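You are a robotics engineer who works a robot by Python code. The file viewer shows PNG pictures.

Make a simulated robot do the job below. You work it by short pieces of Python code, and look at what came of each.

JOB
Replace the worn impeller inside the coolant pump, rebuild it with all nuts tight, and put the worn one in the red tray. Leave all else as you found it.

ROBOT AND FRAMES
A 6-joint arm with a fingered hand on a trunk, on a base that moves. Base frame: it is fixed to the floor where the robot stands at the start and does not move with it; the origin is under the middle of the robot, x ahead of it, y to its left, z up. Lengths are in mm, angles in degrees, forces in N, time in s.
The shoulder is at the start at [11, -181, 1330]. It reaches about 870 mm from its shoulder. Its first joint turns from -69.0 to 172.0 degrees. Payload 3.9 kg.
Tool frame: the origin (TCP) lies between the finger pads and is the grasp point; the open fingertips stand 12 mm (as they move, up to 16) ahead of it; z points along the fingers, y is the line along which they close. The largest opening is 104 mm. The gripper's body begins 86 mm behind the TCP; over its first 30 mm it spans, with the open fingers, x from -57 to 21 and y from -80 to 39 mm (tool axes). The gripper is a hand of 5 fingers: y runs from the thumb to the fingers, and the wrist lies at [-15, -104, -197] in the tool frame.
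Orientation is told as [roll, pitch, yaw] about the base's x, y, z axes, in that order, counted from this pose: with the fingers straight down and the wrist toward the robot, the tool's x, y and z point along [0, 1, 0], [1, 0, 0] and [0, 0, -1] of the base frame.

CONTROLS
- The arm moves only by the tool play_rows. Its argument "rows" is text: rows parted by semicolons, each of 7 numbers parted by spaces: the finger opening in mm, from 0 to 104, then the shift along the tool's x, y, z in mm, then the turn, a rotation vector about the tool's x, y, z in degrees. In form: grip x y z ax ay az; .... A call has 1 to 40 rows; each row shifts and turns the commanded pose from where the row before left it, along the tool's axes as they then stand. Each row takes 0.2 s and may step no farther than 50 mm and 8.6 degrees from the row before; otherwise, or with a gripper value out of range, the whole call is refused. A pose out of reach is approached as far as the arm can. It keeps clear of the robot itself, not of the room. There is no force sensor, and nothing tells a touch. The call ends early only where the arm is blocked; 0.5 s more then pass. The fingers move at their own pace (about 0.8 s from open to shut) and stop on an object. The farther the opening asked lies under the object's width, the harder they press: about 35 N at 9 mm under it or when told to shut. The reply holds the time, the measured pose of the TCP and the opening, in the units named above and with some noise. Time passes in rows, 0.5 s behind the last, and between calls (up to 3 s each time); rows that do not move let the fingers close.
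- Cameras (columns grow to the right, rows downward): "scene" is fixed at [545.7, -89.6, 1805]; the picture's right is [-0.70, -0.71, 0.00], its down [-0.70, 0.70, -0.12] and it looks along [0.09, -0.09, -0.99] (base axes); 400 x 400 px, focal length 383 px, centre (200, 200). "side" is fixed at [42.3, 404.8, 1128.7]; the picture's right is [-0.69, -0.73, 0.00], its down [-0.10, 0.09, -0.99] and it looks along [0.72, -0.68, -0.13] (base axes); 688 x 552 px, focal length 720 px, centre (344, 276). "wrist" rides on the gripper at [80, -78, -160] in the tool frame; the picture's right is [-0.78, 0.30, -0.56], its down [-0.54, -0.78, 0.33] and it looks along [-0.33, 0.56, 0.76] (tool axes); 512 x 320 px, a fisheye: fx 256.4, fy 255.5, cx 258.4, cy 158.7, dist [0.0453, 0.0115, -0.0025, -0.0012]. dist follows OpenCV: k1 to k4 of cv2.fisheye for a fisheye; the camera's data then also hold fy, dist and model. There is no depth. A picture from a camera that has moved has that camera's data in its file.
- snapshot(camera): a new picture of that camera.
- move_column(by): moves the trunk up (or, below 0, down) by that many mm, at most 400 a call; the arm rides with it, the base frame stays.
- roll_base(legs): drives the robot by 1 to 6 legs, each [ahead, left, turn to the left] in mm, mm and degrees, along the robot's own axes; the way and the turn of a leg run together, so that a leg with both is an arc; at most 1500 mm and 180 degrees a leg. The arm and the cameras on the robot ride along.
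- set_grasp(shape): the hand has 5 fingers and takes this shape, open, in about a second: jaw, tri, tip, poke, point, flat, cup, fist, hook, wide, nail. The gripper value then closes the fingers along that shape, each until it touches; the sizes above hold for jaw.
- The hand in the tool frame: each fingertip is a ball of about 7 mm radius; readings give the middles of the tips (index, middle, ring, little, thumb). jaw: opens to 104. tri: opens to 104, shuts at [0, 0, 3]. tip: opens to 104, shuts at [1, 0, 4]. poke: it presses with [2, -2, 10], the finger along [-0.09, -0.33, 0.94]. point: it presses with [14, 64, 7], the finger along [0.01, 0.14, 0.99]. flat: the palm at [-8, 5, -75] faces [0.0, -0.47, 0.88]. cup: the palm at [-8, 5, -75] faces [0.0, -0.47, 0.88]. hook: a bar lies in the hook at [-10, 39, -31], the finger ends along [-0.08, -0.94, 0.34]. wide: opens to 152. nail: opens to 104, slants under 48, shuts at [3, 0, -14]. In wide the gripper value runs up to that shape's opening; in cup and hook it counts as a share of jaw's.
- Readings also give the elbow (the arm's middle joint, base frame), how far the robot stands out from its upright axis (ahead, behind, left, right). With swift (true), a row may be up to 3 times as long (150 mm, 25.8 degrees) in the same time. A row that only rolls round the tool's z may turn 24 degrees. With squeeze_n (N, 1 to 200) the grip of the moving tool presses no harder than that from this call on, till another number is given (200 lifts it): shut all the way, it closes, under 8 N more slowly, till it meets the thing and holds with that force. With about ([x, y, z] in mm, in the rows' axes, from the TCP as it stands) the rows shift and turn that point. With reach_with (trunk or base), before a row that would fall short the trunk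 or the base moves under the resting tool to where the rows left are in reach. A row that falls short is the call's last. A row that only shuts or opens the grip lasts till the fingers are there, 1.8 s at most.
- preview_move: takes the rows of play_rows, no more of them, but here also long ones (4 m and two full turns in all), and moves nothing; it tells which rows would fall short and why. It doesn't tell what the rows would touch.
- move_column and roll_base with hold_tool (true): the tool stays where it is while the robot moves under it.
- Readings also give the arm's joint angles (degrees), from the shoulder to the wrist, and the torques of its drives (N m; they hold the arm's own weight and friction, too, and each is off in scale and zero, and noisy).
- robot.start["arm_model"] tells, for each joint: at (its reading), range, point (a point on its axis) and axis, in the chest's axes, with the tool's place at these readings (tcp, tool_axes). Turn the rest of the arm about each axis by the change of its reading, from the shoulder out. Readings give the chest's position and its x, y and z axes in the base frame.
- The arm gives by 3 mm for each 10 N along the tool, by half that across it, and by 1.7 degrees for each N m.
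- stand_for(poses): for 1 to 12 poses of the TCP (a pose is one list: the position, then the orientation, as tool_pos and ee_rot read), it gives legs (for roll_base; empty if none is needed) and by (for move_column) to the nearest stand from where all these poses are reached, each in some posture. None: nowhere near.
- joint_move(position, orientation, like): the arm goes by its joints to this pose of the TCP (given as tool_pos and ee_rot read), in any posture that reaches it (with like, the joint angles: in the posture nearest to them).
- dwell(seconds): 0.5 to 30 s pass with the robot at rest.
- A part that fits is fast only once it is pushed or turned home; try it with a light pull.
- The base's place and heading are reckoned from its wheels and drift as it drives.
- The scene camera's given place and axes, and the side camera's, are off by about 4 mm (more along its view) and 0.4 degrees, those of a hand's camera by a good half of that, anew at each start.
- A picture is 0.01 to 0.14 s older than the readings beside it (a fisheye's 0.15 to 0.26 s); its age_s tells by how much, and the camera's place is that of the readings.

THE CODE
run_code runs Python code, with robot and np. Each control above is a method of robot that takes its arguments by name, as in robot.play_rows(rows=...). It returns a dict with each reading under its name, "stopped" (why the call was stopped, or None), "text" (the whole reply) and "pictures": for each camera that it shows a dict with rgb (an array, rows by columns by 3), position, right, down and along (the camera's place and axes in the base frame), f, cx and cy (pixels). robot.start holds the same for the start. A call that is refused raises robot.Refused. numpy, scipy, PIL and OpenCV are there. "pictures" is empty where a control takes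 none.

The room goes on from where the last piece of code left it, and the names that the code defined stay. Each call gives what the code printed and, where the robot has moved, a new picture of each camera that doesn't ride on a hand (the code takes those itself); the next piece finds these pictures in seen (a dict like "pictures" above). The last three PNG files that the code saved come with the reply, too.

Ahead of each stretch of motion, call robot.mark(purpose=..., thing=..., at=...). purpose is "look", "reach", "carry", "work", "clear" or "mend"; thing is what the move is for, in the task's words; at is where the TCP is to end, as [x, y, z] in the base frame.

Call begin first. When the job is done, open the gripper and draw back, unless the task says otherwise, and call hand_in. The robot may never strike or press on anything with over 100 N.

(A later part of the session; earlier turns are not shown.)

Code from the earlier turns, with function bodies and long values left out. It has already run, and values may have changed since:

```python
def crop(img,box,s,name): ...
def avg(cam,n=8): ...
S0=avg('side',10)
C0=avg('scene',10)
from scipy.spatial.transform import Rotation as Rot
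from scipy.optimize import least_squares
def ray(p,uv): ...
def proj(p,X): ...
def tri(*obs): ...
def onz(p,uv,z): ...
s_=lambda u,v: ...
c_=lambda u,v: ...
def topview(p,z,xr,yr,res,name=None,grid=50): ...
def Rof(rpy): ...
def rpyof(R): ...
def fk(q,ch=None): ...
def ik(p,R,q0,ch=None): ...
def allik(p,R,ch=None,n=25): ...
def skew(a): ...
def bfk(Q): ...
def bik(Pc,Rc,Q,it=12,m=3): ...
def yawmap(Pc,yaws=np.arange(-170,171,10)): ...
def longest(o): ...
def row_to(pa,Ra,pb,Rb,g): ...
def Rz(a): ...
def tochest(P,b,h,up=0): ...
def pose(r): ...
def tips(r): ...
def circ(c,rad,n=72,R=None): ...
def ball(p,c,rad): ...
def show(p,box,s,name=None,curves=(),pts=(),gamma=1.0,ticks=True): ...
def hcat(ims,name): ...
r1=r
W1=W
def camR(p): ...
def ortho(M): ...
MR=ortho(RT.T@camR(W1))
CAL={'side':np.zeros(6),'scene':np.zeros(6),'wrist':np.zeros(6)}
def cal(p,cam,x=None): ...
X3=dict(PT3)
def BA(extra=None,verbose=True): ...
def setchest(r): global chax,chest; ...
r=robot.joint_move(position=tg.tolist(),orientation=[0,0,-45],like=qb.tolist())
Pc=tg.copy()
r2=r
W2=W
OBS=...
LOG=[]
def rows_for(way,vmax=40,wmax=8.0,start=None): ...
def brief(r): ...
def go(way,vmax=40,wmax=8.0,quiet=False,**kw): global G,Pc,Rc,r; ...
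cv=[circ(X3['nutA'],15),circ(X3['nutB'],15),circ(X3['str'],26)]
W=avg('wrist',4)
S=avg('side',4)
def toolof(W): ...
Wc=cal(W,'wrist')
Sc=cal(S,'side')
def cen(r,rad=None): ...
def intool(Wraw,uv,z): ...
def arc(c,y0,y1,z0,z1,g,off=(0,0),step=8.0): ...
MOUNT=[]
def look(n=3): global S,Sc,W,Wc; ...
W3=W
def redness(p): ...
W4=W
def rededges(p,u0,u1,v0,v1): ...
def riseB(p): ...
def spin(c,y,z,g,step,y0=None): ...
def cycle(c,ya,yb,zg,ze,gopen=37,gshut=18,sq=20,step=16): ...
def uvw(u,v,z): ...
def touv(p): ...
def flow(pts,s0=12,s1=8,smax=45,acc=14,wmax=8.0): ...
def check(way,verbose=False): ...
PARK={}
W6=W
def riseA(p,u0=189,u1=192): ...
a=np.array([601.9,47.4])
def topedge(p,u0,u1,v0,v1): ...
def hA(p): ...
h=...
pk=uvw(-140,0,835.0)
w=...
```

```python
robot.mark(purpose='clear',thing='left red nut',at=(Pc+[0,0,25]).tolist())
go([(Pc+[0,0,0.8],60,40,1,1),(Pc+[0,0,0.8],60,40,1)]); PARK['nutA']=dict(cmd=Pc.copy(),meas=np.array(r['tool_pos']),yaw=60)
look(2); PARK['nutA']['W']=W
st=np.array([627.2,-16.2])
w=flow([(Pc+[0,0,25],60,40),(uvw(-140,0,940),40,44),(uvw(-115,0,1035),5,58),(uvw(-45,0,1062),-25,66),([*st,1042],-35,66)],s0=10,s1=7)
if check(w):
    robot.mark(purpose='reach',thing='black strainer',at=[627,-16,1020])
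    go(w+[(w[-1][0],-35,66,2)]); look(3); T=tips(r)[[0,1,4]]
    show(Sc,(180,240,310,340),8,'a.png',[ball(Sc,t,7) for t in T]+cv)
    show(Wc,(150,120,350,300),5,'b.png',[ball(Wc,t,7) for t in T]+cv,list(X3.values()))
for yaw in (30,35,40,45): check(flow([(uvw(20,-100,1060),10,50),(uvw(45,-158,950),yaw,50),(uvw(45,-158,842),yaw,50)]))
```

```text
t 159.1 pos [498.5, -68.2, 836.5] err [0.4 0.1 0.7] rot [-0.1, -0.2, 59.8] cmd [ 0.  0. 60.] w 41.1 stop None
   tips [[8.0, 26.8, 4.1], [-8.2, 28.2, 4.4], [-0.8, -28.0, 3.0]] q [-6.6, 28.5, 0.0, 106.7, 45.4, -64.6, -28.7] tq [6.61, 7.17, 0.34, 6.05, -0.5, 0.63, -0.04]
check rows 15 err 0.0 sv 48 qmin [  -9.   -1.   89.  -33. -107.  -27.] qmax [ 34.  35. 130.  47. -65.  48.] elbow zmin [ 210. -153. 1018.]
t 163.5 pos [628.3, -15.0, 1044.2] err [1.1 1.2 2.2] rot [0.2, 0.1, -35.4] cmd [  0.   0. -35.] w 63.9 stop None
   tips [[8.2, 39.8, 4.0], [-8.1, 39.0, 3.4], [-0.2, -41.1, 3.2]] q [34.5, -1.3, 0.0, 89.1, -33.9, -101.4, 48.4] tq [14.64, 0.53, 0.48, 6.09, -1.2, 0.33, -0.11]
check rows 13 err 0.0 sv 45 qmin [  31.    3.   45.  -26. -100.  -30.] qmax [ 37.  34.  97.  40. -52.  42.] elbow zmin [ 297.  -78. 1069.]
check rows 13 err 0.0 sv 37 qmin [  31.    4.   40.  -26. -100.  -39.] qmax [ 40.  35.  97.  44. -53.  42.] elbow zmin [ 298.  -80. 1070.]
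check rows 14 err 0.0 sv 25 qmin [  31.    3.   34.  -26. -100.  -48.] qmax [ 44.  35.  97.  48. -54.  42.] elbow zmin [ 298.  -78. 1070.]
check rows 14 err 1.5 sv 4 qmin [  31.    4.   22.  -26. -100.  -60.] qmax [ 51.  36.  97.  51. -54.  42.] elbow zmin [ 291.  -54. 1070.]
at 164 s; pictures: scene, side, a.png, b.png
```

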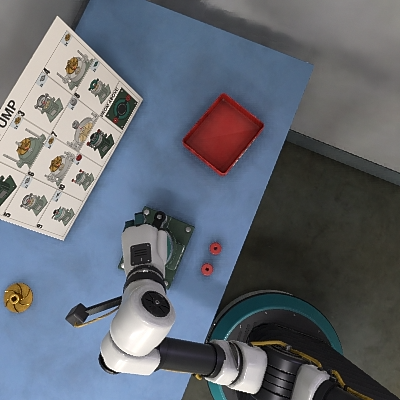

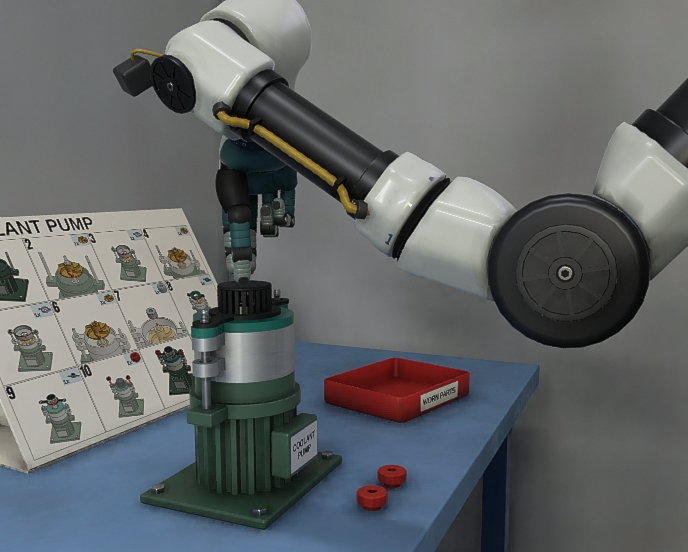

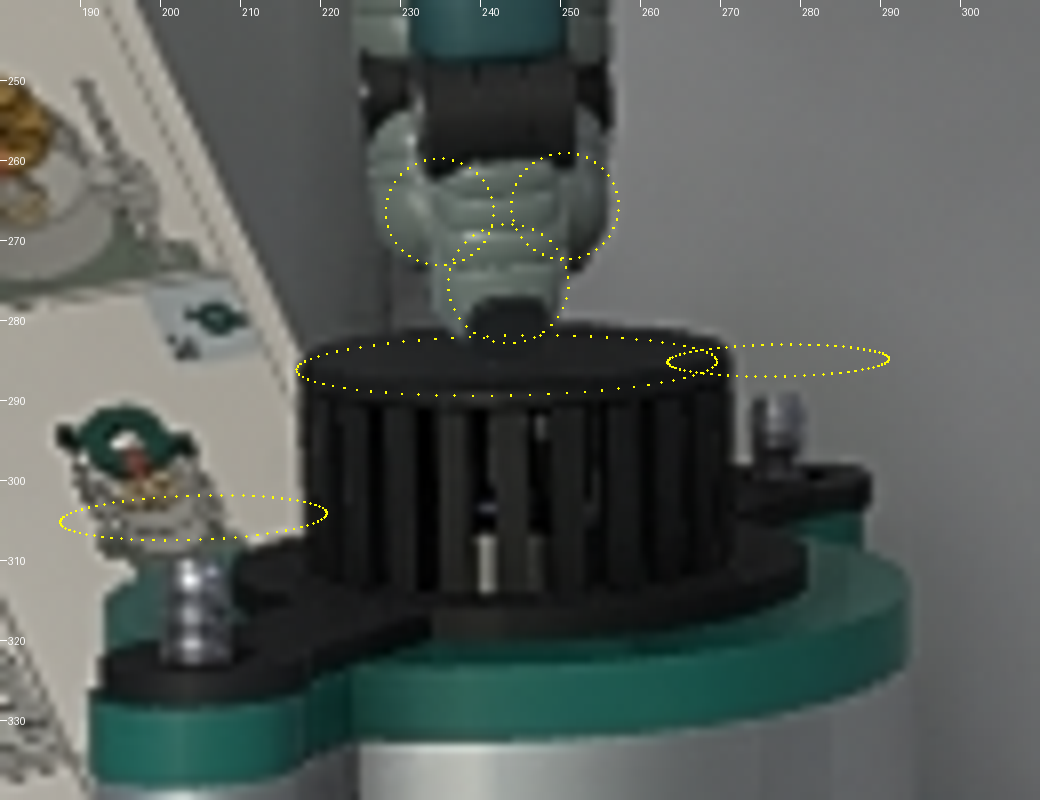

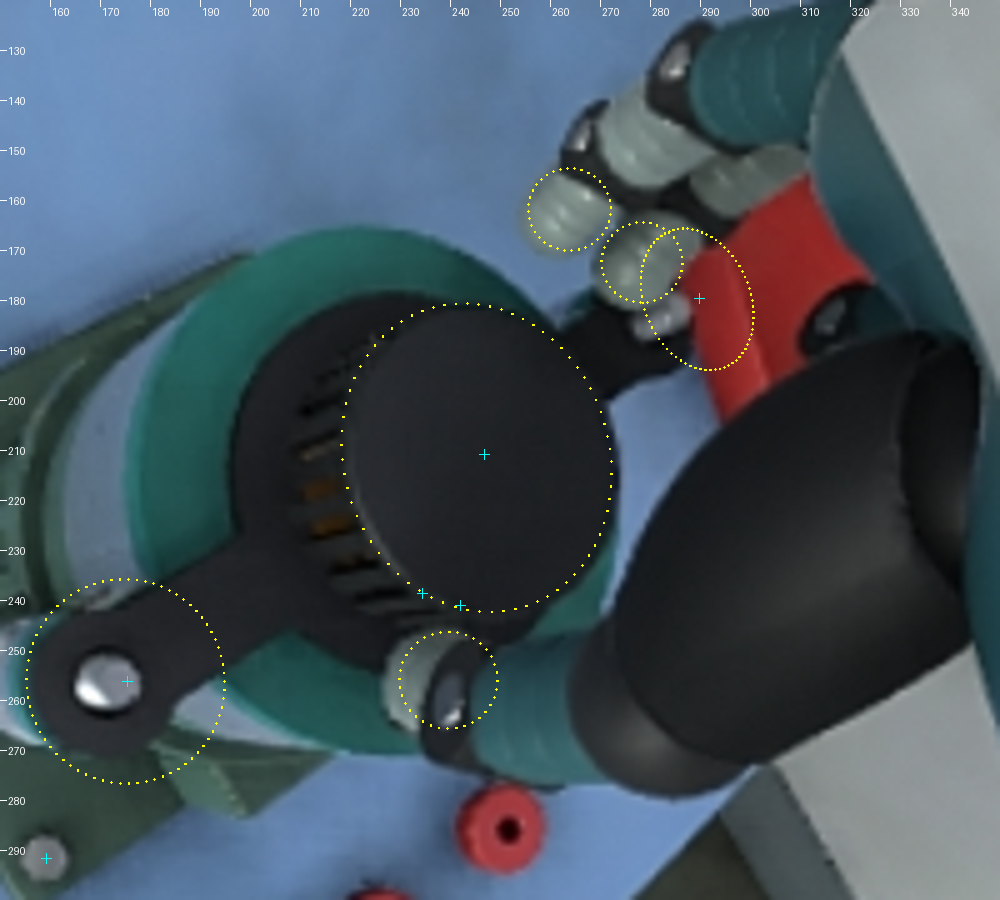

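```python
W7=W
st=np.array([626.3,-17.0])
go([([*st,1018.5],-35,66,3),([*st,1018.5],-35,42,1)],squeeze_n=18); c,w=cen(r); look(3)
GR={'str':dict(cmd=Pc.copy(),meas=np.array(r['tool_pos']),yaw=-35,W=W,S=S)}
show(Wc,(130,120,350,300),5,'b.png')
if np.abs(c).max()<3:
    robot.mark(purpose='carry',thing='black strainer to the table',at=uvw(40,-158,842).tolist())
    go([([*st,1023],-35,42,1),([*st,1031],-35,42,1),([*st,1043],-35,42,1),([*st,1055],-35,42,1),([*st,1063],-35,42,1),([*st,1063],-35,42,1)]); cen(r); look(3)
    show(Sc,(180,220,310,340),8,'a.png')
    show(Wc,(130,120,350,300),5,'c.png')
```

```text
t 165.6 pos [627.1, -16.4, 1020.9] err [0.8 0.6 2.4] rot [0.2, 0.1, -35.4] cmd [  0.   0. -35.] w 47.0 stop None
   tips [[8.5, 31.9, 4.0], [-9.1, 32.2, 4.0], [0.2, -29.4, 3.5]] q [31.9, -1.2, 0.0, 88.4, -33.5, -98.6, 50.2] tq [14.85, 0.48, 0.31, 5.61, -1.17, 0.47, -0.09]
   grasp centre tool [-0.8  1.9] rad 24.4 world [ 628.2  -18.2 1017.1]
t 167.0 pos [625.7, -16.6, 1064.1] err [-0.6  0.4  1.1] rot [0.2, 0.0, -35.4] cmd [  0.   0. -35.] w 44.8 stop None
   tips [[8.8, 30.5, 4.7], [-9.9, 31.4, 3.8], [-0.2, -31.2, 2.9]] q [36.1, -1.3, 0.0, 90.7, -34.3, -104.1, 46.5] tq [16.01, 0.5, 0.28, 5.68, -1.15, 0.42, -0.07]
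   grasp centre tool [-2.   0.6] rad 24.8 world [ 625.   -18.6 1060.3]
at 167 s; pictures: scene, side, b.png, a.png, c.png
```

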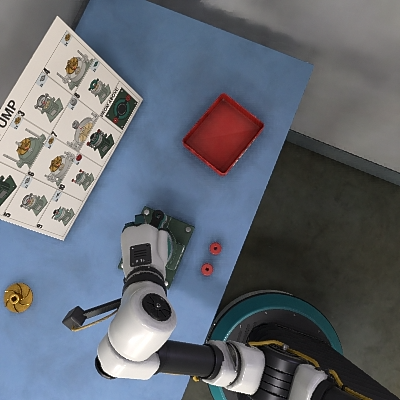

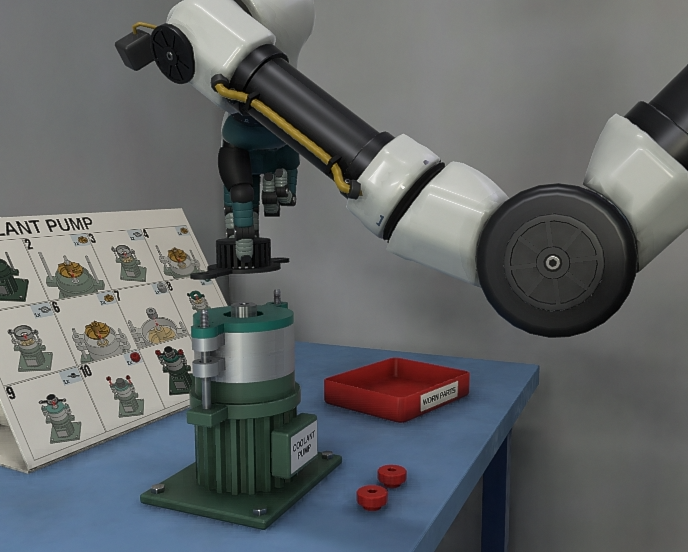

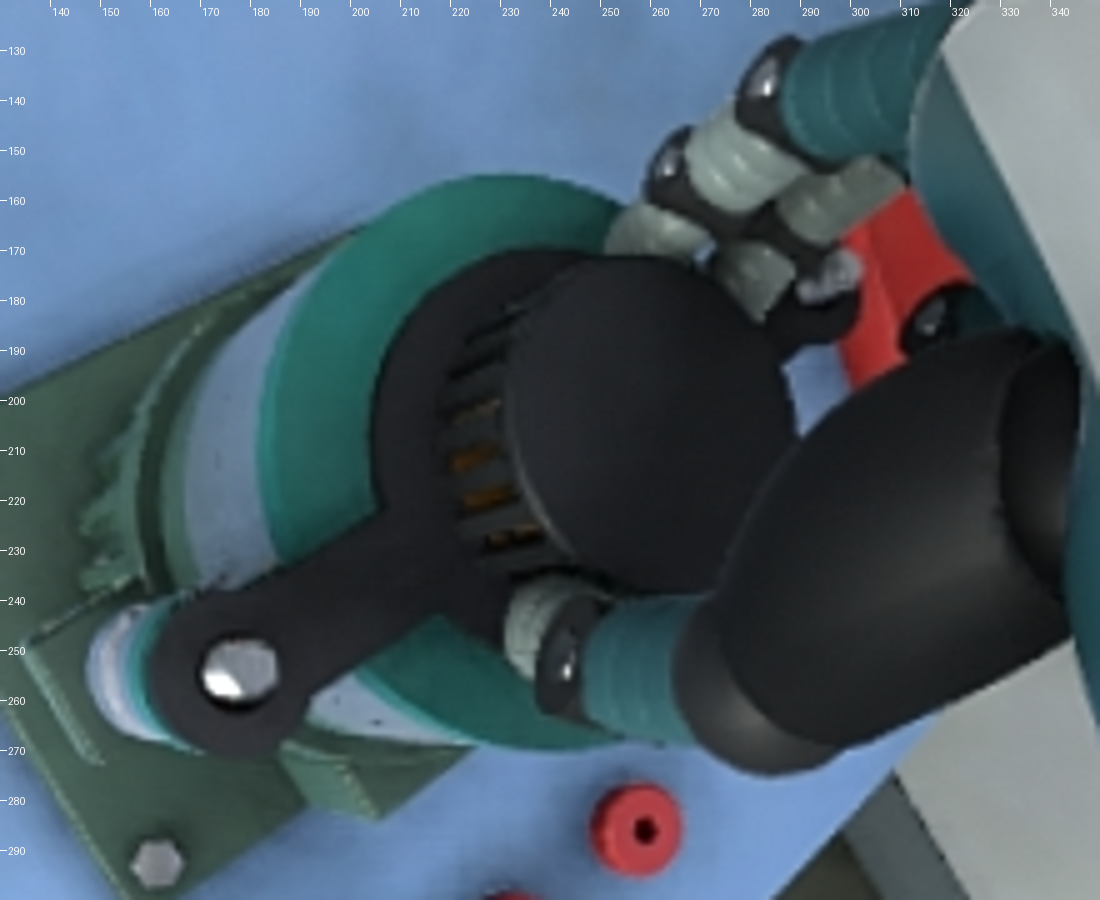

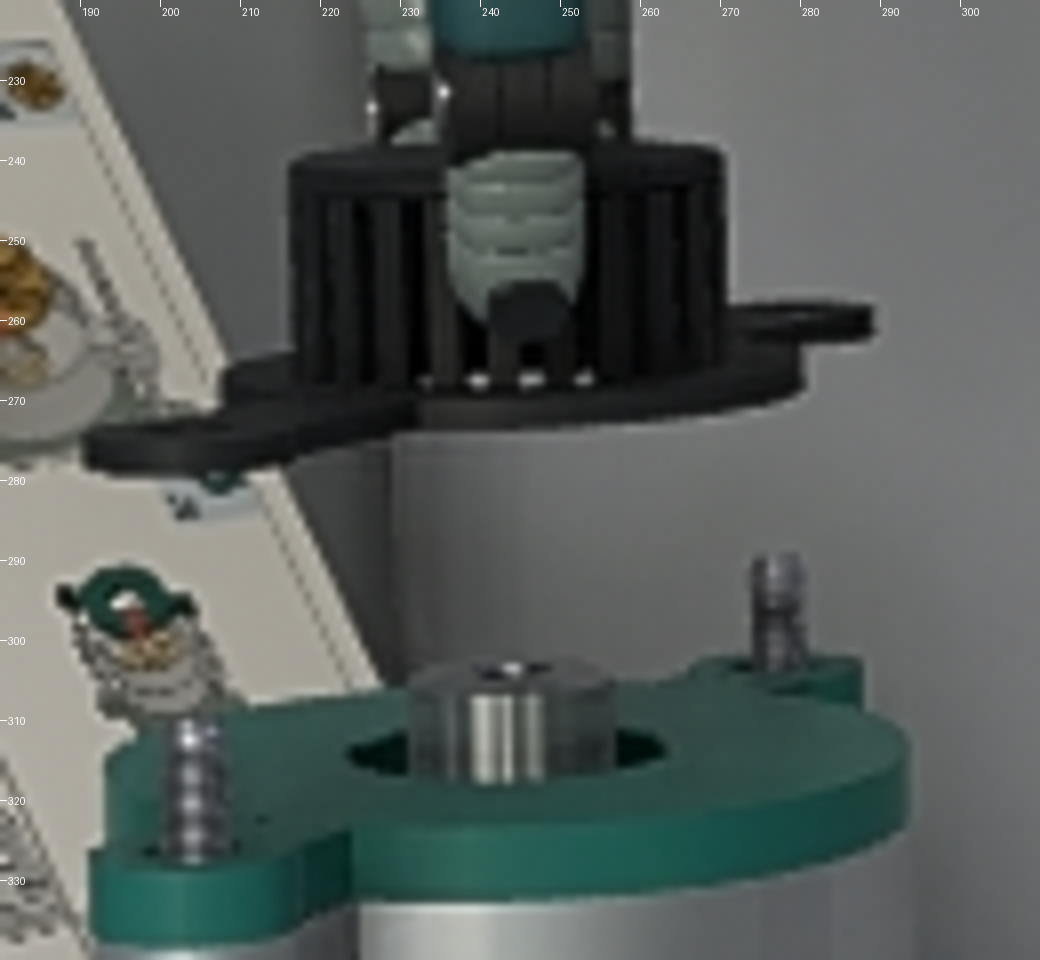

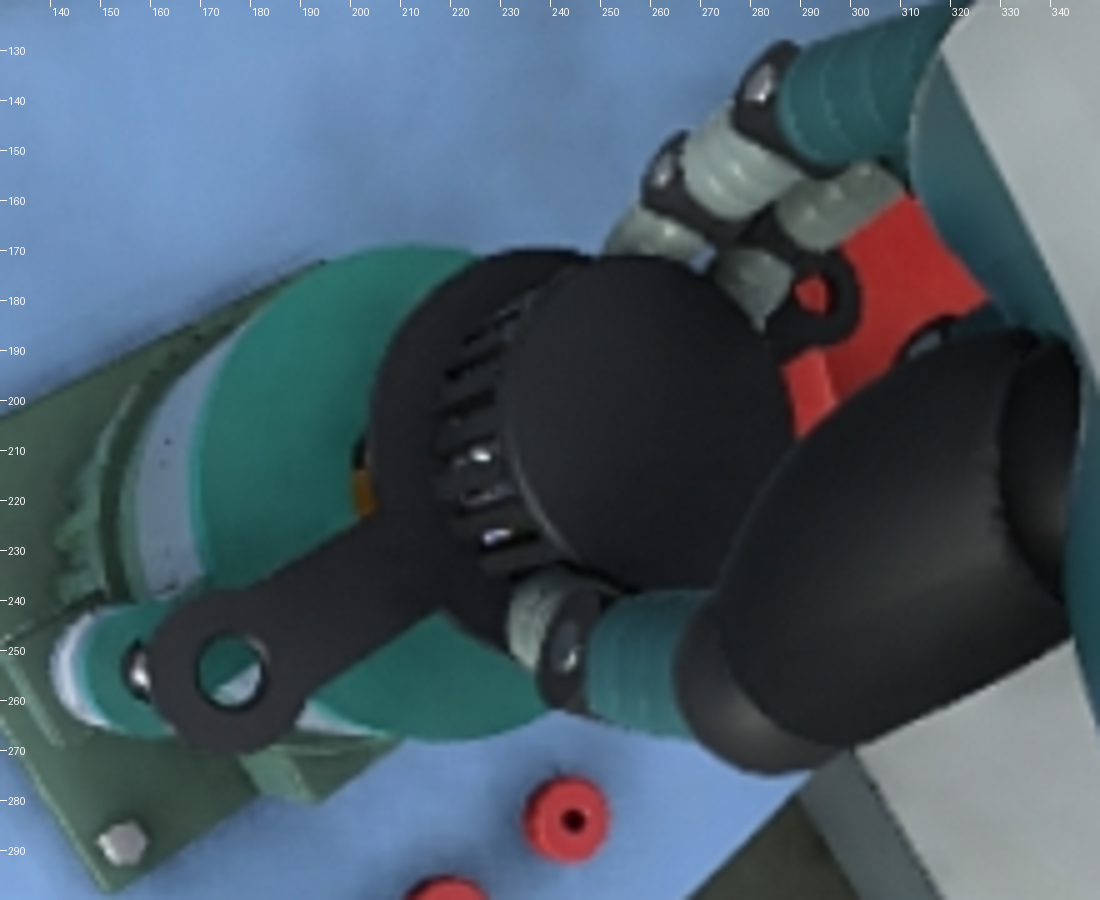

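```python
GR['str']['Wup']=W; GR['str']['Sup']=S
pk=uvw(40,-160,842.0)
w=flow([(uvw(15,-70,1063),-5,42),(uvw(36,-150,1020),25,42),(uvw(40,-160,930),35,42),(pk+[0,0,8],35,42)],s0=12,s1=7)+[(pk,35,42,2),(pk,35,42,1)]
if check(w):
    go(w); cen(r); look(3)
    u,v=proj(Sc,pk); show(Sc,(u-60,v-45,u+80,v+45),7,'a.png',[circ([*np.array(r['tool_pos'])[:2],820.8],35)])
    show(Wc,(130,120,350,300),5,'c.png')
```

```text
check rows 15 err 0.0 sv 41 qmin [  31.    4.   43.  -26. -102.  -38.] qmax [ 38.  36.  96.  44. -53.  41.] elbow zmin [ 303.  -78. 1074.]
t 170.7 pos [725.5, -147.5, 843.3] err [0.2 0.6 1.3] rot [0.1, 0.0, 34.5] cmd [ 0.  0. 35.] w 45.4 stop None
   tips [[8.8, 30.5, 4.7], [-9.4, 29.8, 4.2], [-0.2, -31.2, 2.9]] q [35.1, 28.4, 0.0, 48.1, 42.6, -54.4, -34.0] tq [14.92, 8.21, 0.42, 6.13, -0.5, 0.55, 0.04]
   grasp centre tool [0.9 0.2] rad 24.4 world [ 725.1 -146.7  839.4]
at 171 s; pictures: scene, side, a.png, c.png
```

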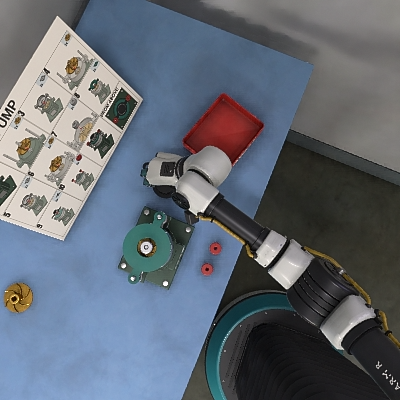

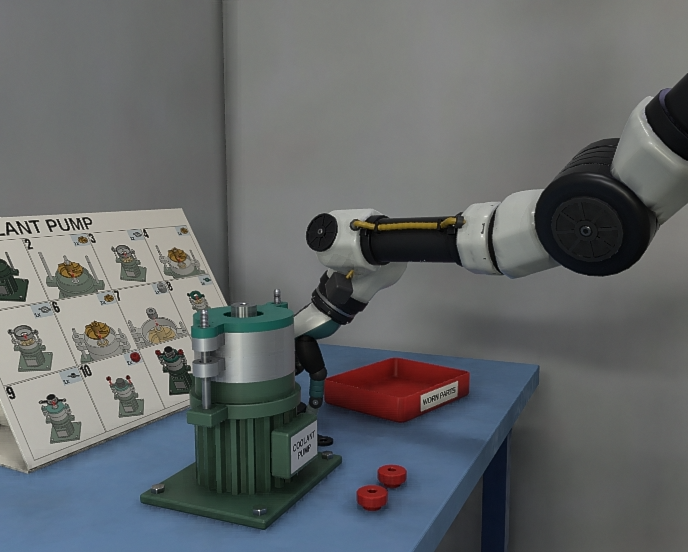

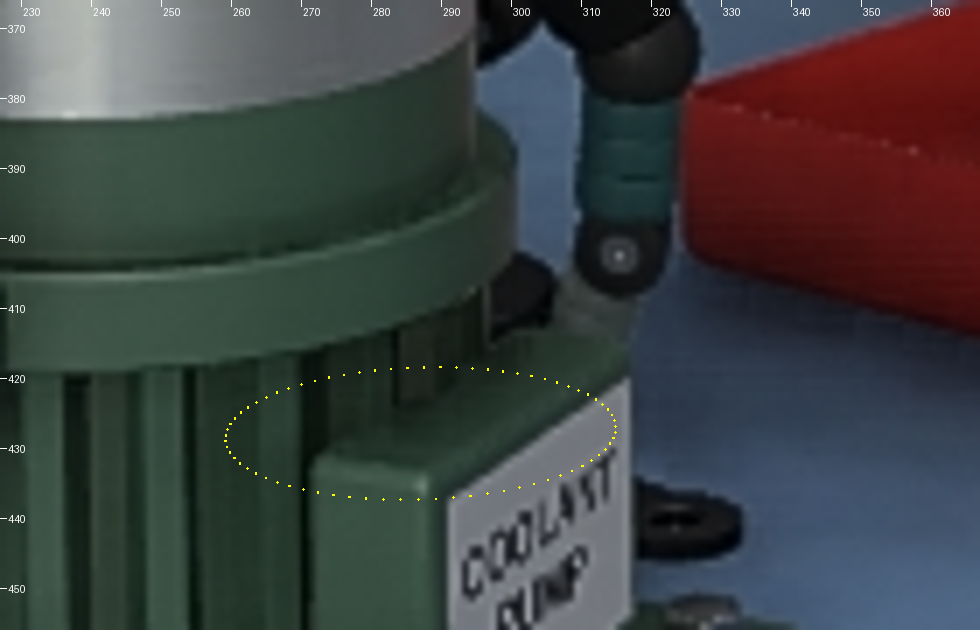

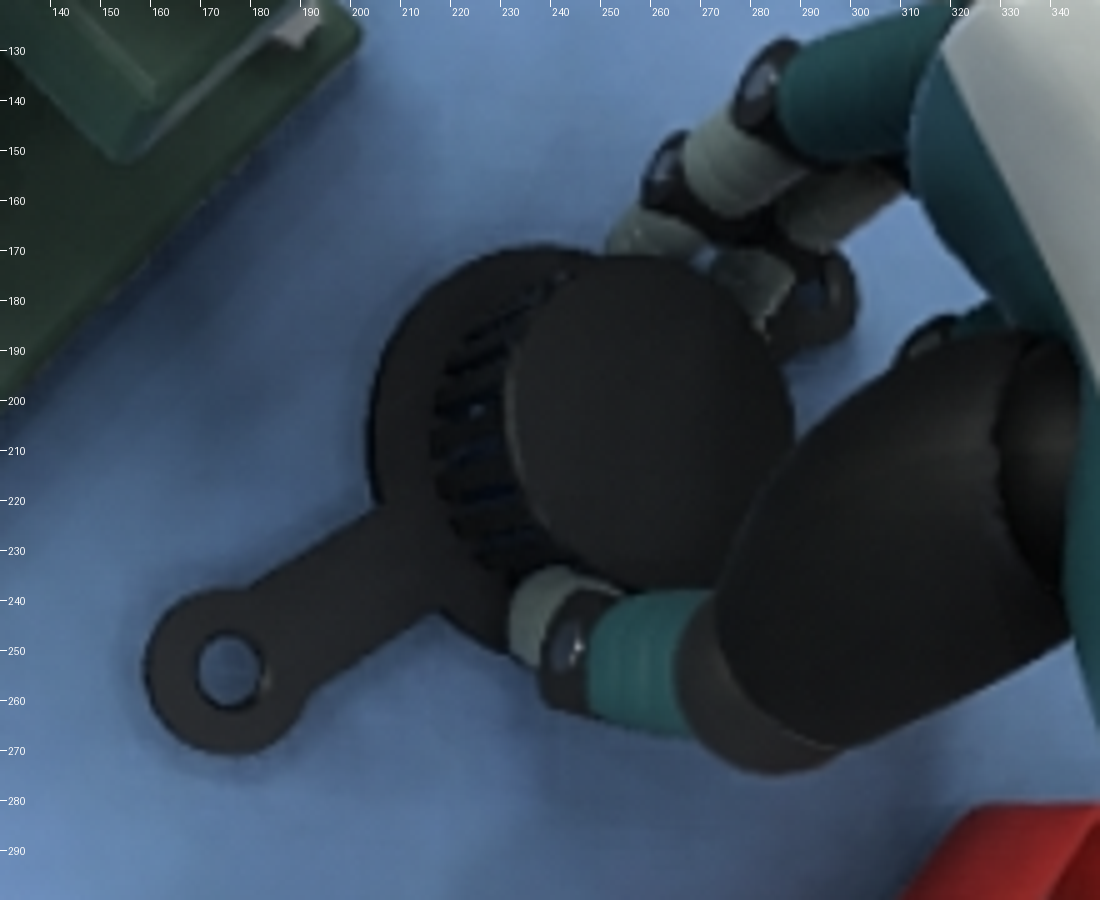

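```python
robot.mark(purpose='clear',thing='black strainer',at=(Pc+[0,0,30]).tolist())
go([(Pc+[0,0,0],35,66,1)]); PARK['str']=dict(cmd=Pc.copy(),meas=np.array(r['tool_pos']),yaw=35)
look(2); PARK['str']['W']=W
CEN=np.array([627.9,-15.8]); PY=22.0
w=flow([(Pc+[0,0,35],35,66),(uvw(36,-158,960),32,80),(uvw(22,-115,1040),27,104),(uvw(4,-30,1048),22,104),([*CEN,1018],22,104)],s0=10,s1=7)
if check(w):
    robot.mark(purpose='reach',thing='teal cover',at=[628,-16,998])
    go(w+[(w[-1][0],22,104,2)]); look(4); T=tips(r)[[0,1,4]]
    cvp=[circ([*CEN,997.6],50),circ(uvw(0,68,1013),3.5,16),circ(uvw(0,-68,1013),3.5,16),circ([*CEN,1008],12.5,36)]
    show(Sc,(170,250,320,350),7,'a.png',[ball(Sc,t,7) for t in T]+cvp)
    show(Wc,(140,110,350,300),5,'b.png',[ball(Wc,t,7) for t in T]+cvp)
```

```text
t 172.0 pos [725.5, -147.5, 843.4] err [0.2 0.6 1.4] rot [0.1, 0.0, 34.5] cmd [ 0.  0. 35.] w 67.4 stop None
   tips [[9.4, 40.1, 3.2], [-9.6, 40.2, 3.9], [0.2, -42.1, 3.1]] q [35.1, 28.4, 0.0, 48.1, 42.6, -54.4, -34.0] tq [14.48, 8.83, 0.35, 6.17, -0.51, 0.58, 0.07]
check rows 10 err 0.0 sv 50 qmin [ 25.  15.  49.  13. -93. -34.] qmax [ 36.  36. 103.  43. -56.   8.] elbow zmin [ 279. -137. 1052.]
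t 174.5 pos [629.9, -15.9, 1018.2] err [ 2.  -0.1  0.2] rot [-0.1, 0.2, 21.5] cmd [ 0.  0. 22.] w 98.1 stop None
   tips [[8.9, 55.9, 3.4], [-8.8, 58.8, 3.8], [-0.5, -59.5, 2.5]] q [25.5, 14.6, 0.0, 102.6, 11.5, -91.0, 6.5] tq [13.99, 4.23, 0.89, 5.9, -0.69, 0.55, -0.03]
at 175 s; pictures: scene, side, a.png, b.png
```

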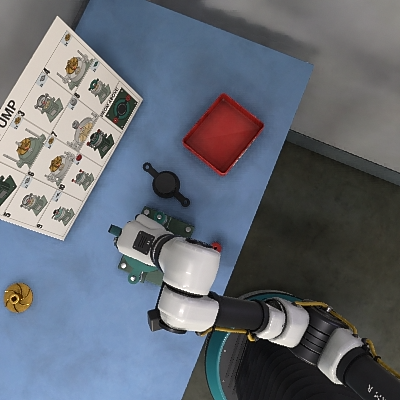

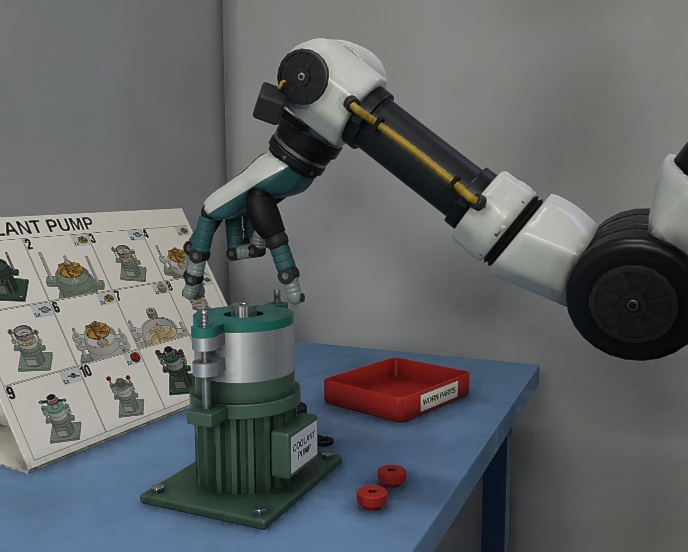

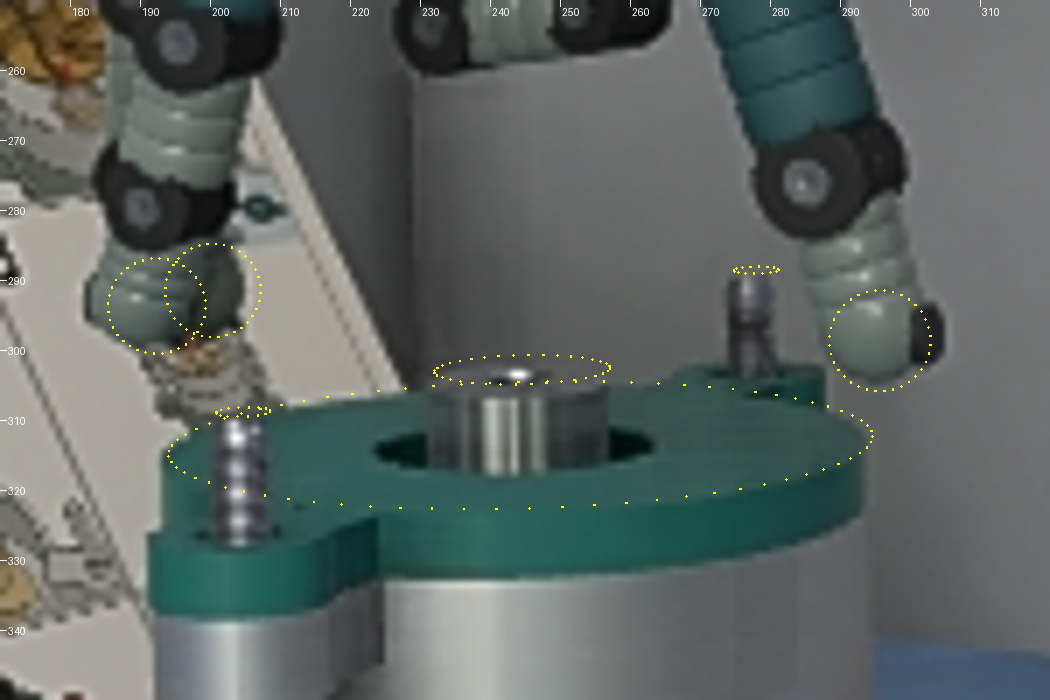

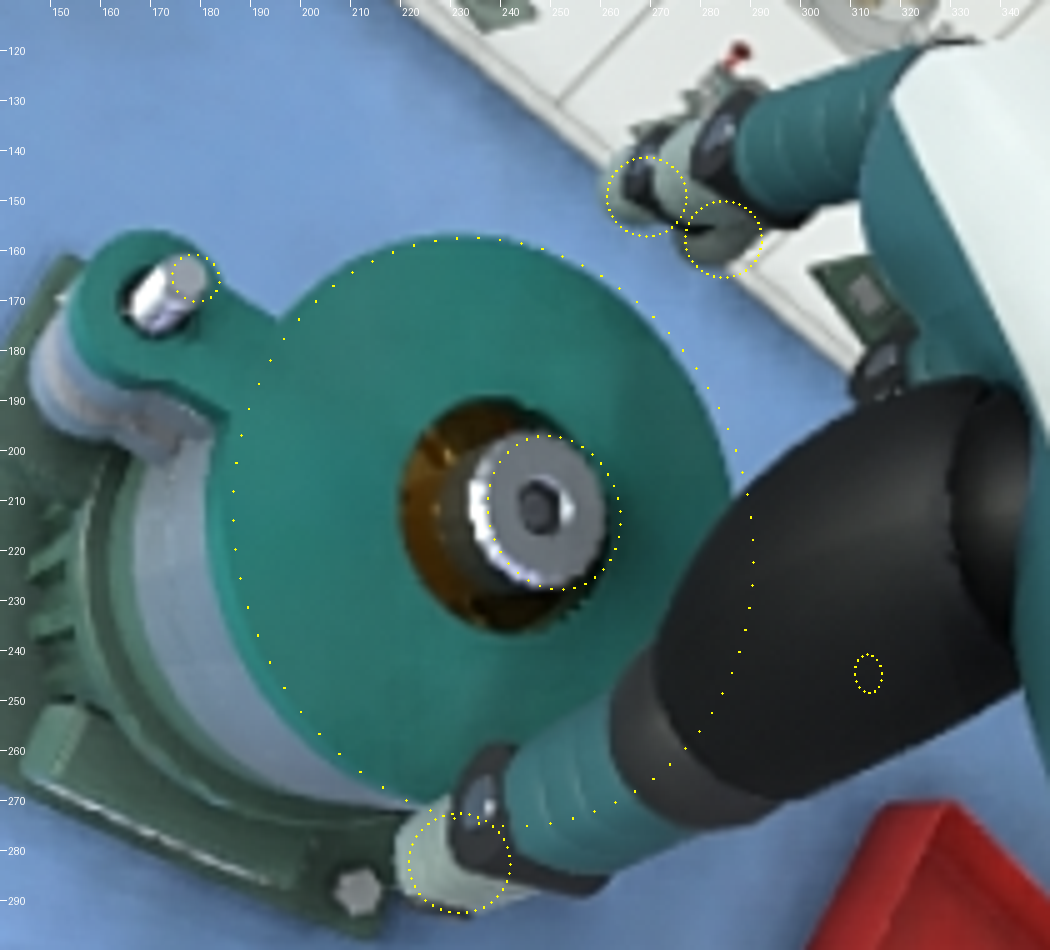

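```python
M=np.array(MOUNT); print(len(M),M.mean(0),M.std(0))
W8=W;S8=S
# camera pose derived tool positions for the repeated end poses
print(r['text'])
for k in ('nutB','nutA','str'):
    Wk=PARK[k]['W']; print(k,PARK[k]['cmd'],PARK[k]['meas'],toolof(Wk)[0],rpyof(toolof(Wk)[1]),Wk['r']['ee_rot'])
E=np.array([np.r_[np.array(l[3]['tool_pos'])-l[0],np.array(l[3]['ee_rot'])-rpyof(l[1])] for l in LOG]); print(E.round(1))
```

```text
35 [  80.77  -78.35 -160.4    -0.07    0.     -0.16] [0.7  0.97 0.95 0.07 0.08 0.09]
time: 174.5
tool_pos: [629.9, -15.9, 1018.2]
ee_rot: [-0.1, 0.2, 21.5]
width: 98.1
shape: tri
fingertips: [[8.9, 55.9, 3.4], [-8.8, 58.8, 3.8], [-25.7, -7.1, -54.8], [-36.0, -9.0, -62.5], [-0.5, -59.5, 2.5]]
joint angles: [25.5, 14.6, 0.0, 102.6, 11.5, -91.0, 6.5]
joint torques: [13.99, 4.23, 0.89, 5.9, -0.69, 0.55, -0.03]
elbow: [279.9, -128.7, 1050.9]
joints allow a turn about the tool's z of: [100.0, -90.0]
trunk travel left (down, up): [-432.0, 25.0]
robot x, y, heading: [10.0, 33.3, 25.9]
stands out: [615.0, 305.0, 284.0, 377.0]
chest position: [-16.7, 14.2, 1328.5]
chest axes: [[0.8993, 0.4374, -0.0034], [-0.4374, 0.8993, 0.0026], [0.0042, -0.0009, 1.0]]
nutB [ 518.94 -119.21  834.5 ] [ 519.4 -118.3  836.2] [ 518.42 -119.61  834.93] [-0.24 -0.07 59.82] [-0.3, -0.1, 59.8]
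nutA [498.07 -68.32 835.8 ] [498.5 -68.2 836.5] [496.56 -67.05 837.33] [-0.24 -0.07 59.9 ] [-0.1, -0.2, 59.8]
str [ 725.32 -148.06  842.  ] [ 725.5 -147.5  843.4] [ 723.05 -146.76  843.47] [-0.07  0.02 34.52] [0.1, 0.0, 34.5]
[[-0.8  0.9  1.4 -0.1  0.3 -0.1]
 [ 1.5  1.3  0.4  0.   0.2  0.1]
 [ 0.1  8.1  0.3  0.2 -0.7  0.4]
 [ 0.   0.6  0.9  0.1  0.  -0.2]
 [ 1.1  0.7  0.3  0.1  0.1  0.1]
 [-0.6  0.   0.7  0.1  0.2  0.2]
 [-0.4 -0.5 -0.7  0.1 -0.1  0.1]
 [-1.   0.1 -0.5  0.  -0.2  0.4]
 [ 0.4  0.4 -0.8 -0.2 -0.2  0.1]
 [-0.1  0.7 -0.5  0.1 -0.3  0.1]
 [-0.1 -1.4 -0.5  0.2 -0.3  0.2]
 [-0.5 -1.3 -0.7  0.2  0.   0.1]
 [ 0.7  0.  -0.3  0.  -0.1  0.2]
 [-0.7 -1.7  0.  -0.1 -0.1  0.2]
 [ 0.7 -1.1  0.4  0.  -0.5  0.1]
 [-0.9 -0.4 -0.1  0.1 -0.3  0.1]
 [-0.1 -0.9  1.7 -0.2 -0.2  0.4]
 [ 0.8 -1.8  3.9 -0.3 -0.1 -0.2]
 [ 1.7  0.9  2.3 -0.3 -0.1 -0.2]
 [ 0.5  0.9  1.7 -0.3 -0.1 -0.2]
 [ 1.1 -0.1  1.2  0.1  0.2 -0.2]
 [ 1.3  1.2  0.8  0.2  0.   0. ]
 [ 1.1  1.   1.1 -0.1  0.2 -0.2]
 [-1.3 -0.8  1.   0.2  0.  -0.1]
 [ 0.8 -0.5  0.   0.  -0.3  0.2]
 [ 0.3 -1.5  0.1 -0.1  0.   0.1]
 [-0.3  0.5 -0.4  0.  -0.1  0.1]
 [ 1.3 -0.8  0.3 -0.2 -0.1 -0.3]
 [ 0.3  0.7  0.   0.2  0.1 -0. ]
 [ 1.3 -1.4 -0.2  0.1  0.1  0.3]
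 [ 1.  -1.7 -0.3 -0.1 -0.1 -0.1]
 [ 0.4 -0.1 -0.1 -0.2 -0.2  0.2]
 [ 1.7 -0.7  0.7  0.1 -0.2 -0. ]
 [-0.1  0.2  2.5 -0.1 -0.1 -0. ]
 [-0.8 -0.3 -0.5 -0.1 -0.2 -0.2]
 [ 0.4  0.1  0.7 -0.1 -0.2 -0.2]
 [ 1.1  1.2  2.2  0.2  0.1 -0.4]
 [ 0.8  0.6  2.4  0.2  0.1 -0.4]
 [-0.6  0.4  1.1  0.2  0.  -0.4]
 [ 0.2  0.6  1.3  0.1  0.  -0.5]
 [ 0.2  0.6  1.4  0.1  0.  -0.5]
 [ 2.  -0.1  0.2 -0.1  0.2 -0.5]]
at 175 s; pictures: none, as the robot has not moved
```

```python
MP=M.mean(0)[:3]; MRn=MR@Rot.from_rotvec(M.mean(0)[3:],degrees=True).as_matrix()
OFF=np.array([0.3,0.0,1.3])
def toolof(W):
    pos,Rw=W.get('raw') or (np.array(W['position']),ortho(camR(W)))
    R=Rw@MRn.T; p2=pos-R@MP
    if 'r' not in W: return p2,R
    p1,R1=pose(W['r']); R=Rot.from_matrix([R,R1]).mean().as_matrix(); p2=pos-R@MP
    p=(p1+p2)/2
    if 'cmd' in W and np.linalg.norm(W['cmd'][0]+OFF-p)<2.5: p=0.7*p+0.3*(W['cmd'][0]+OFF)
    return p,R
def cal(p,cam,x=None,dx=None):
    x=CAL[cam] if x is None else x
    raw=p.get('raw') or (np.array(p['position']),ortho(camR(p))); base=raw
    if cam=='wrist':
        if 'tool' not in p: p['tool']=toolof(p)
        tp,tR=p['tool']
        if dx is not None: tp=tp+dx[:3]; tR=Rot.from_rotvec(np.radians(dx[3:])).as_matrix()@tR
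        base=(tp+tR@MP,tR@MRn)
    R=base[1]@Rot.from_rotvec(np.radians(x[3:])).as_matrix(); q=dict(p)
    q.update(raw=raw,position=base[0]+base[1]@x[:3],right=R[:,0],down=R[:,1],along=R[:,2]); return q
W1['r']=r1; W2['r']=r2; W2['cmd']=(np.array([651,-82,1070.]),Rof([0,0,-45])); W3['cmd']=(np.array([653.5,-78,1032.]),Rof([0,0,-45]))
WS=[W1,W2,W3,W4,W6,W7,W8]
for w_ in WS: w_.pop('tool',None); print(toolof(w_)[0],rpyof(toolof(w_)[1]))
X3.update(rodA=np.array([602.4,47.2,1012]),rodB=np.array([653.3,-78.8,1012]),shn=np.array([627.9,-15.8,1006.5]))
# (wrist index, point, dz, uv, sigma)
WO=[(0,k,0,uv,.6) for k,uv in dict(nutA=(139.8,47.6),nutB=(238,125.1),str=(191.3,81.6),b2=(94,147.6),b3=(168.9,201.8),c2=(84,150.9),c3=(170.4,213.6)).items()]
WO+=[(1,'nutB',0,(222.75,215.5),.4),(1,'str',0,(171,266.7),.8),(2,'nutB',.25,(248.4,210.4),.4),(3,'nutB',.35,(258.6,208.3),.4),(4,'nutA',0,(245.9,212.7),.4),(4,'b2',0,(199.9,265.7),.6),
 (5,'b1',0,(159,291.6),.6),(5,'rodA',0,(173.4,256),.7),(6,'rodA',0,(177.4,164.8),.4),(6,'shn',0,(249.2,211.8),.4),(6,'b2',0,(211.4,288),.6)]
# tool-frame points seen by the wrist camera
TO=[((8.6,58.4,2.9),(269.3,146.0),1.),((-8.9,58.8,4.2),(283.3,156.9),1.),((0.1,-59.5,2.3),(229.3,281.3),1.),((-0.4,0,-0.2),(257.8,207.7),.6),((-0.3,0,-1.2),(259.0,207.4),.7)]
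FO=[o for o in OBS if o[1]!='wrist' and isinstance(o[2],str)]
FO+=[(S8,'side','rodA',(203.9,309.9),.35),(S8,'side','rodB',(277.3,289.3),.35),(S8,'side','shn',(243.9,303.9),.35)]
ST=[(0,(8.6,58.4,2.9),(316.1,242.4)),(0,(-8.9,58.8,4.2),(321.4,242.2)),(0,(0.1,-59.5,2.3),(423.2,244.3)),(1,(-.3,-60,2.5),(273.5,243)),(1,(-8.9,58.8,4.2),(293.2,236.2)),(2,(0.4,-27.8,3.3),(272.2,277.2)),(2,(-8.5,27.5,4.),(286.3,271.6)),
    (4,(0,-28,3.3),(200.9,294.6)),(4,(-9.1,27.4,3.8),(216.5,286.3)),(6,(-.3,-59.5,2.5),(294.5,296.9)),(6,(8.8,57,3.4),(190,292))]
def BA2():
    names=list(X3); nw=len(WS); pri=np.r_[4,4,6,.4,.4,.4,4,4,6,.4,.4,.4,2.5,2.5,3.5,.35,.35,.35]; n0=18+6*nw
    def f(x):
        X={k:x[n0+3*i:n0+3+3*i] for i,k in enumerate(names)}; D=x[18:n0].reshape(nw,6); res=[x[:18]/pri,(D/[.45,.45,.45,.07,.07,.07]).ravel()]
        cs={'side':cal(S0,'side',x[:6]),'scene':cal(C0,'scene',x[6:12])}; ws=[cal(w,'wrist',x[12:18],D[i]) for i,w in enumerate(WS)]
        for p,cam,k,uv,sg in FO: res.append((proj(cs[cam],X[k])-uv)/sg)
        for i,k,dz,uv,sg in WO: res.append((proj(ws[i],X[k]+[0,0,dz])-uv)/sg)
        w0=cal(WS[0],'wrist',x[12:18]); tp,tR=WS[0]['tool']
        for t,uv,sg in TO: res.append((proj(w0,tp+tR@np.array(t))-uv)/sg)
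        for i,t,uv in ST:
            tp,tR=WS[i]['tool']; res.append((proj(cs['side'],tp+D[i,:3]+tR@np.array(t))-uv)/.6)
        res.append(np.array([X['nutA'][2]-X['nutB'][2],X['rodA'][2]-X['rodB'][2],X['b1'][2]-X['b2'][2],X['b2'][2]-X['b3'][2],X['c1'][2]-X['c2'][2],X['c2'][2]-X['c3'][2],*((X['rodA']+X['rodB'])/2-X['shn'])[:2],*(X['rodA']-X['nutA'])[:2],*(X['rodB']-X['nutB'])[:2]])/.25)
        res.append(((X['nutA']+X['nutB'])/2-X['str'])[:2]/.7)
        res.append((X['nutA'][:2]-[602.5,47.1])/.5); res.append((X['nutB'][:2]-[653.4,-79.0])/.5)
        return np.concatenate(res)
    s=least_squares(f,np.r_[[*CAL['side'],*CAL['scene'],*CAL['wrist']],np.zeros(6*nw),np.concatenate([X3[k] for k in names])],loss='soft_l1',max_nfev=30)
    sd=np.sqrt(np.diag(np.linalg.inv(s.jac.T@s.jac)))
    for j,c in enumerate(['side','scene','wrist']): CAL[c]=s.x[6*j:6*j+6]; print(c,CAL[c])
    print(s.x[18:n0].reshape(nw,6))
    for i,k in enumerate(names): X3[k]=s.x[n0+3*i:n0+3+3*i]; print(k,X3[k],sd[n0+3*i:n0+3+3*i])
    print('rms',np.sqrt(np.mean(s.fun**2))); return s
s=BA2()
CEN=X3['shn'][:2].copy(); dd=X3['rodA']-X3['rodB']; PY=np.degrees(np.arctan2(-dd[0],dd[1])); RS=np.linalg.norm(dd[:2])/2; print(CEN,PY,RS)
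Wc=cal(W8,'wrist'); Sc=cal(S8,'side'); tp,tR=W8['tool']; T=tp+np.array(r['fingertips'])[[0,1,4]]@tR.T; print(tp)
ZR=X3['rodA'][2]
cvp=[circ([*CEN,997.0],50),circ([*CEN,997.0],19.5),circ(uvw(0,RS,ZR),3.5,16),circ(uvw(0,-RS,ZR),3.5,16),circ(X3['shn'],12.5,36),circ([*CEN,987.7],50.5)]
show(Sc,(170,250,320,350),7,'a.png',[ball(Sc,t,7) for t in T]+cvp)
show(Wc,(140,110,350,300),5,'b.png',[ball(Wc,t,7) for t in T]+cvp)
```

```text
[ 581.39 -147.6  1065.91] [ 0.16  0.05 25.96]
[ 650.99  -81.62 1070.54] [ -0.1    0.31 -45.02]
[ 653.68  -77.79 1033.16] [  0.11   0.04 -45.08]
[ 653.51  -78.29 1017.8 ] [  0.03   0.24 -12.8 ]
[ 602.74   46.77 1034.08] [  0.14   0.1  -38.2 ]
[ 627.52  -15.37 1043.57] [  0.16   0.08 -35.41]
[ 629.48  -15.83 1018.5 ] [-0.02  0.22 21.51]
side [-0.69 -1.82  1.93 -0.1   0.5   0.06]
scene [ 0.28 -2.73  2.65  0.13  0.07  0.28]
wrist [-1.5  -1.69 -2.88  0.13 -0.52 -0.46]
[[-0.08 -0.28  0.02 -0.04  0.01  0.01]
 [ 0.08 -0.31 -0.07 -0.01  0.   -0.  ]
 [-0.14  0.11 -0.17 -0.    0.   -0.  ]
 [ 0.15  0.23 -0.07  0.   -0.    0.  ]
 [ 0.21 -0.53 -0.07 -0.01  0.01  0.  ]
 [ 0.21  0.31  0.01  0.02 -0.02 -0.01]
 [-0.2   0.48  0.49  0.03  0.    0.  ]]
nutA [ 602.06   47.06 1017.14] [0.42 0.37 0.43]
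nutB [ 653.42  -79.01 1017.12] [0.29 0.31 0.42]
str [ 627.62  -15.57 1025.77] [0.45 0.41 0.49]
b1 [652.56  72.28 834.  ] [1.06 0.75 0.92]
b2 [546.99  28.67 833.95] [0.78 0.72 0.91]
b3 [ 601.82 -104.61  834.01] [0.82 0.83 0.91]
c1 [658.41  88.33 828.33] [1.11 0.75 0.94]
c2 [531.06  35.08 828.31] [0.86 0.77 0.93]
c3 [ 595.24 -120.77  828.37] [0.88 0.88 0.94]
tablecorner [ 677.2  -662.93  816.26] [2.95 4.21 2.69]
rodA [ 602.22   47.18 1012.41] [0.45 0.4  0.44]
rodB [ 653.43  -79.03 1012.42] [0.36 0.36 0.44]
shn [ 627.84  -15.98 1007.15] [0.38 0.34 0.49]
rms 16.026006654327343
[627.84 -15.98] 22.08285368952939 68.1058329819383
[ 629.48  -15.83 1018.5 ]
at 175 s; pictures: a.png, b.png
```

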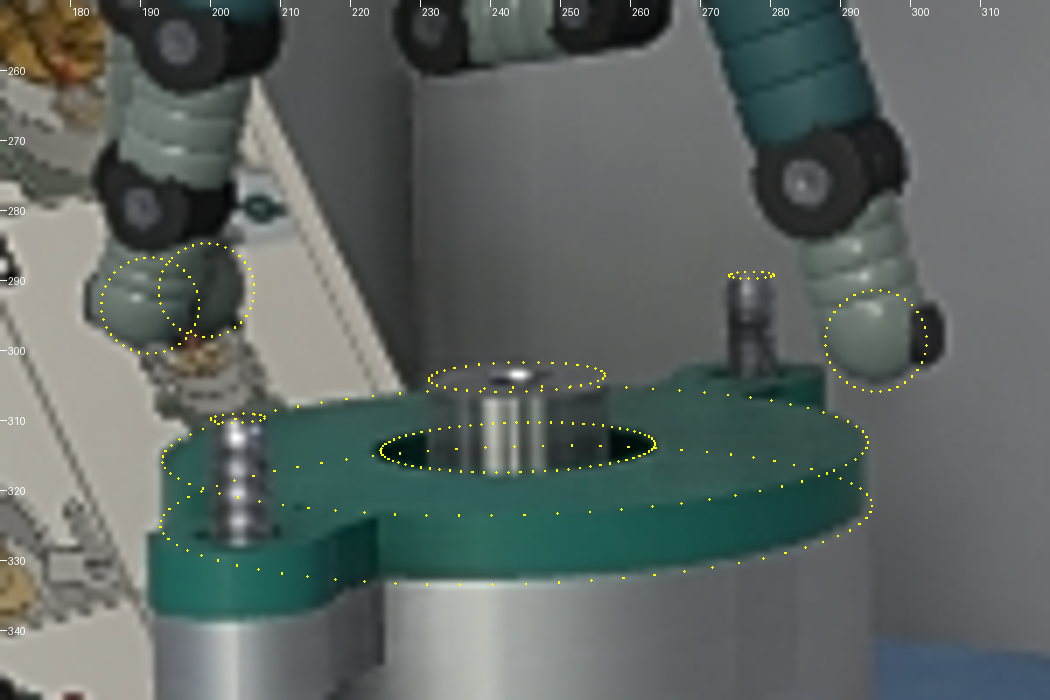

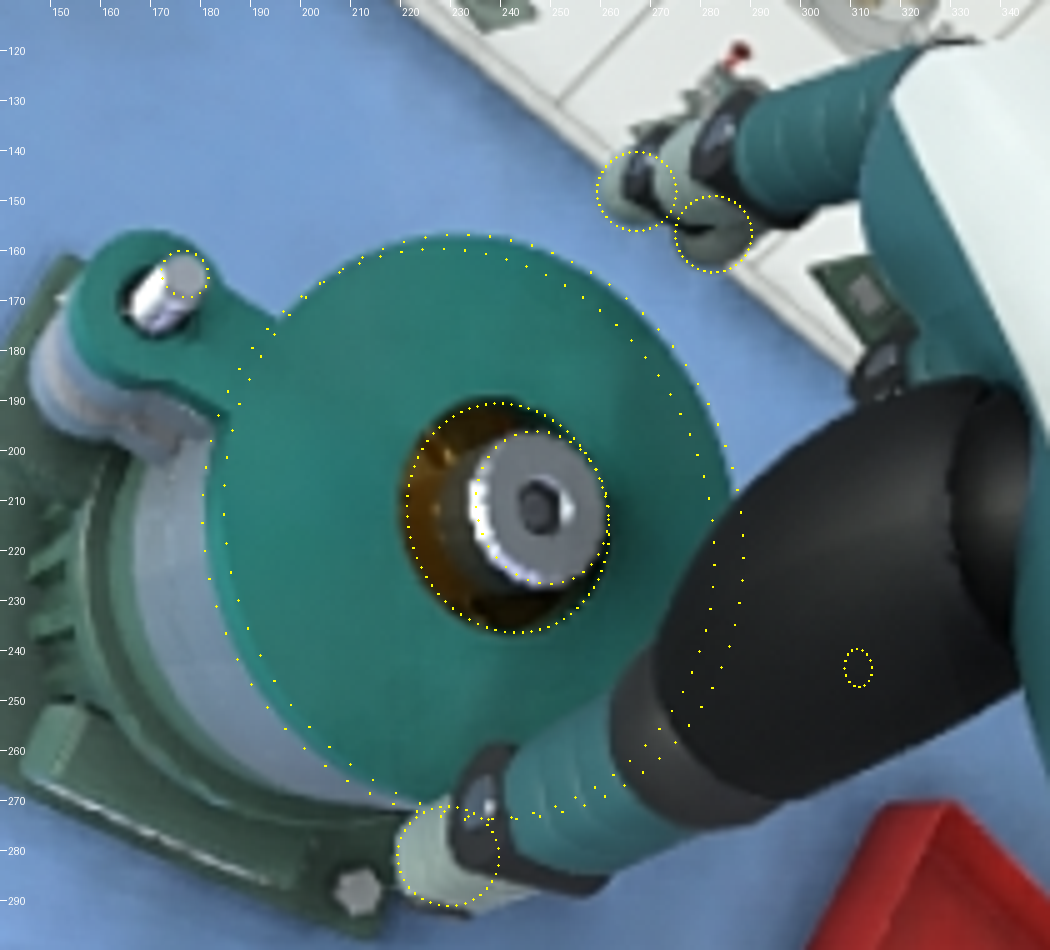

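```python
i=np.argsort(-np.abs(s.fun))[:4]; print(i,s.fun[i])
cg=np.array([627.0,-16.0])
go([([*cg,1006],22.3,104,1),([*cg,995.7],22.3,104,2),([*cg,995.7],22.3,104,1),([*cg,995.7],22.3,88,1)],squeeze_n=20); c,w=cen(r); look(3)
GR['cov']=dict(cmd=Pc.copy(),meas=Wc['tool'][0],yaw=22.3,W=W,S=S); print(Wc['tool'][0])
tp,tR=Wc['tool']; T=tp+np.array(r['fingertips'])[[0,1,4]]@tR.T
show(Sc,(170,270,320,350),7,'a.png',[ball(Sc,t,7) for t in T]+cvp[:1])
show(Wc,(140,110,350,300),5,'b.png',[ball(Wc,t,7) for t in T]+cvp[:5])
```

```text
[140 133 141 132] [-157.79 -118.51  -73.55  -69.6 ]
t 176.6 pos [626.7, -14.8, 996.6] err [-0.3  1.2  0.9] rot [-0.1, 0.5, 22.0] cmd [ 0.   0.  22.3] w 95.3 stop None
   tips [[9.7, 53.7, 3.7], [-9.2, 54.4, 4.7], [0.1, -54.2, 3.1]] q [23.4, 14.2, 0.0, 101.3, 11.4, -87.8, 5.9] tq [13.2, 3.53, 0.0, 5.82, -0.73, 0.71, 0.0]
   grasp centre tool [-1.7  0.3] rad 47.6 world [627.6 -16.3 992.8]
[627.   -15.48 996.81]
at 177 s; pictures: scene, side, a.png, b.png
```

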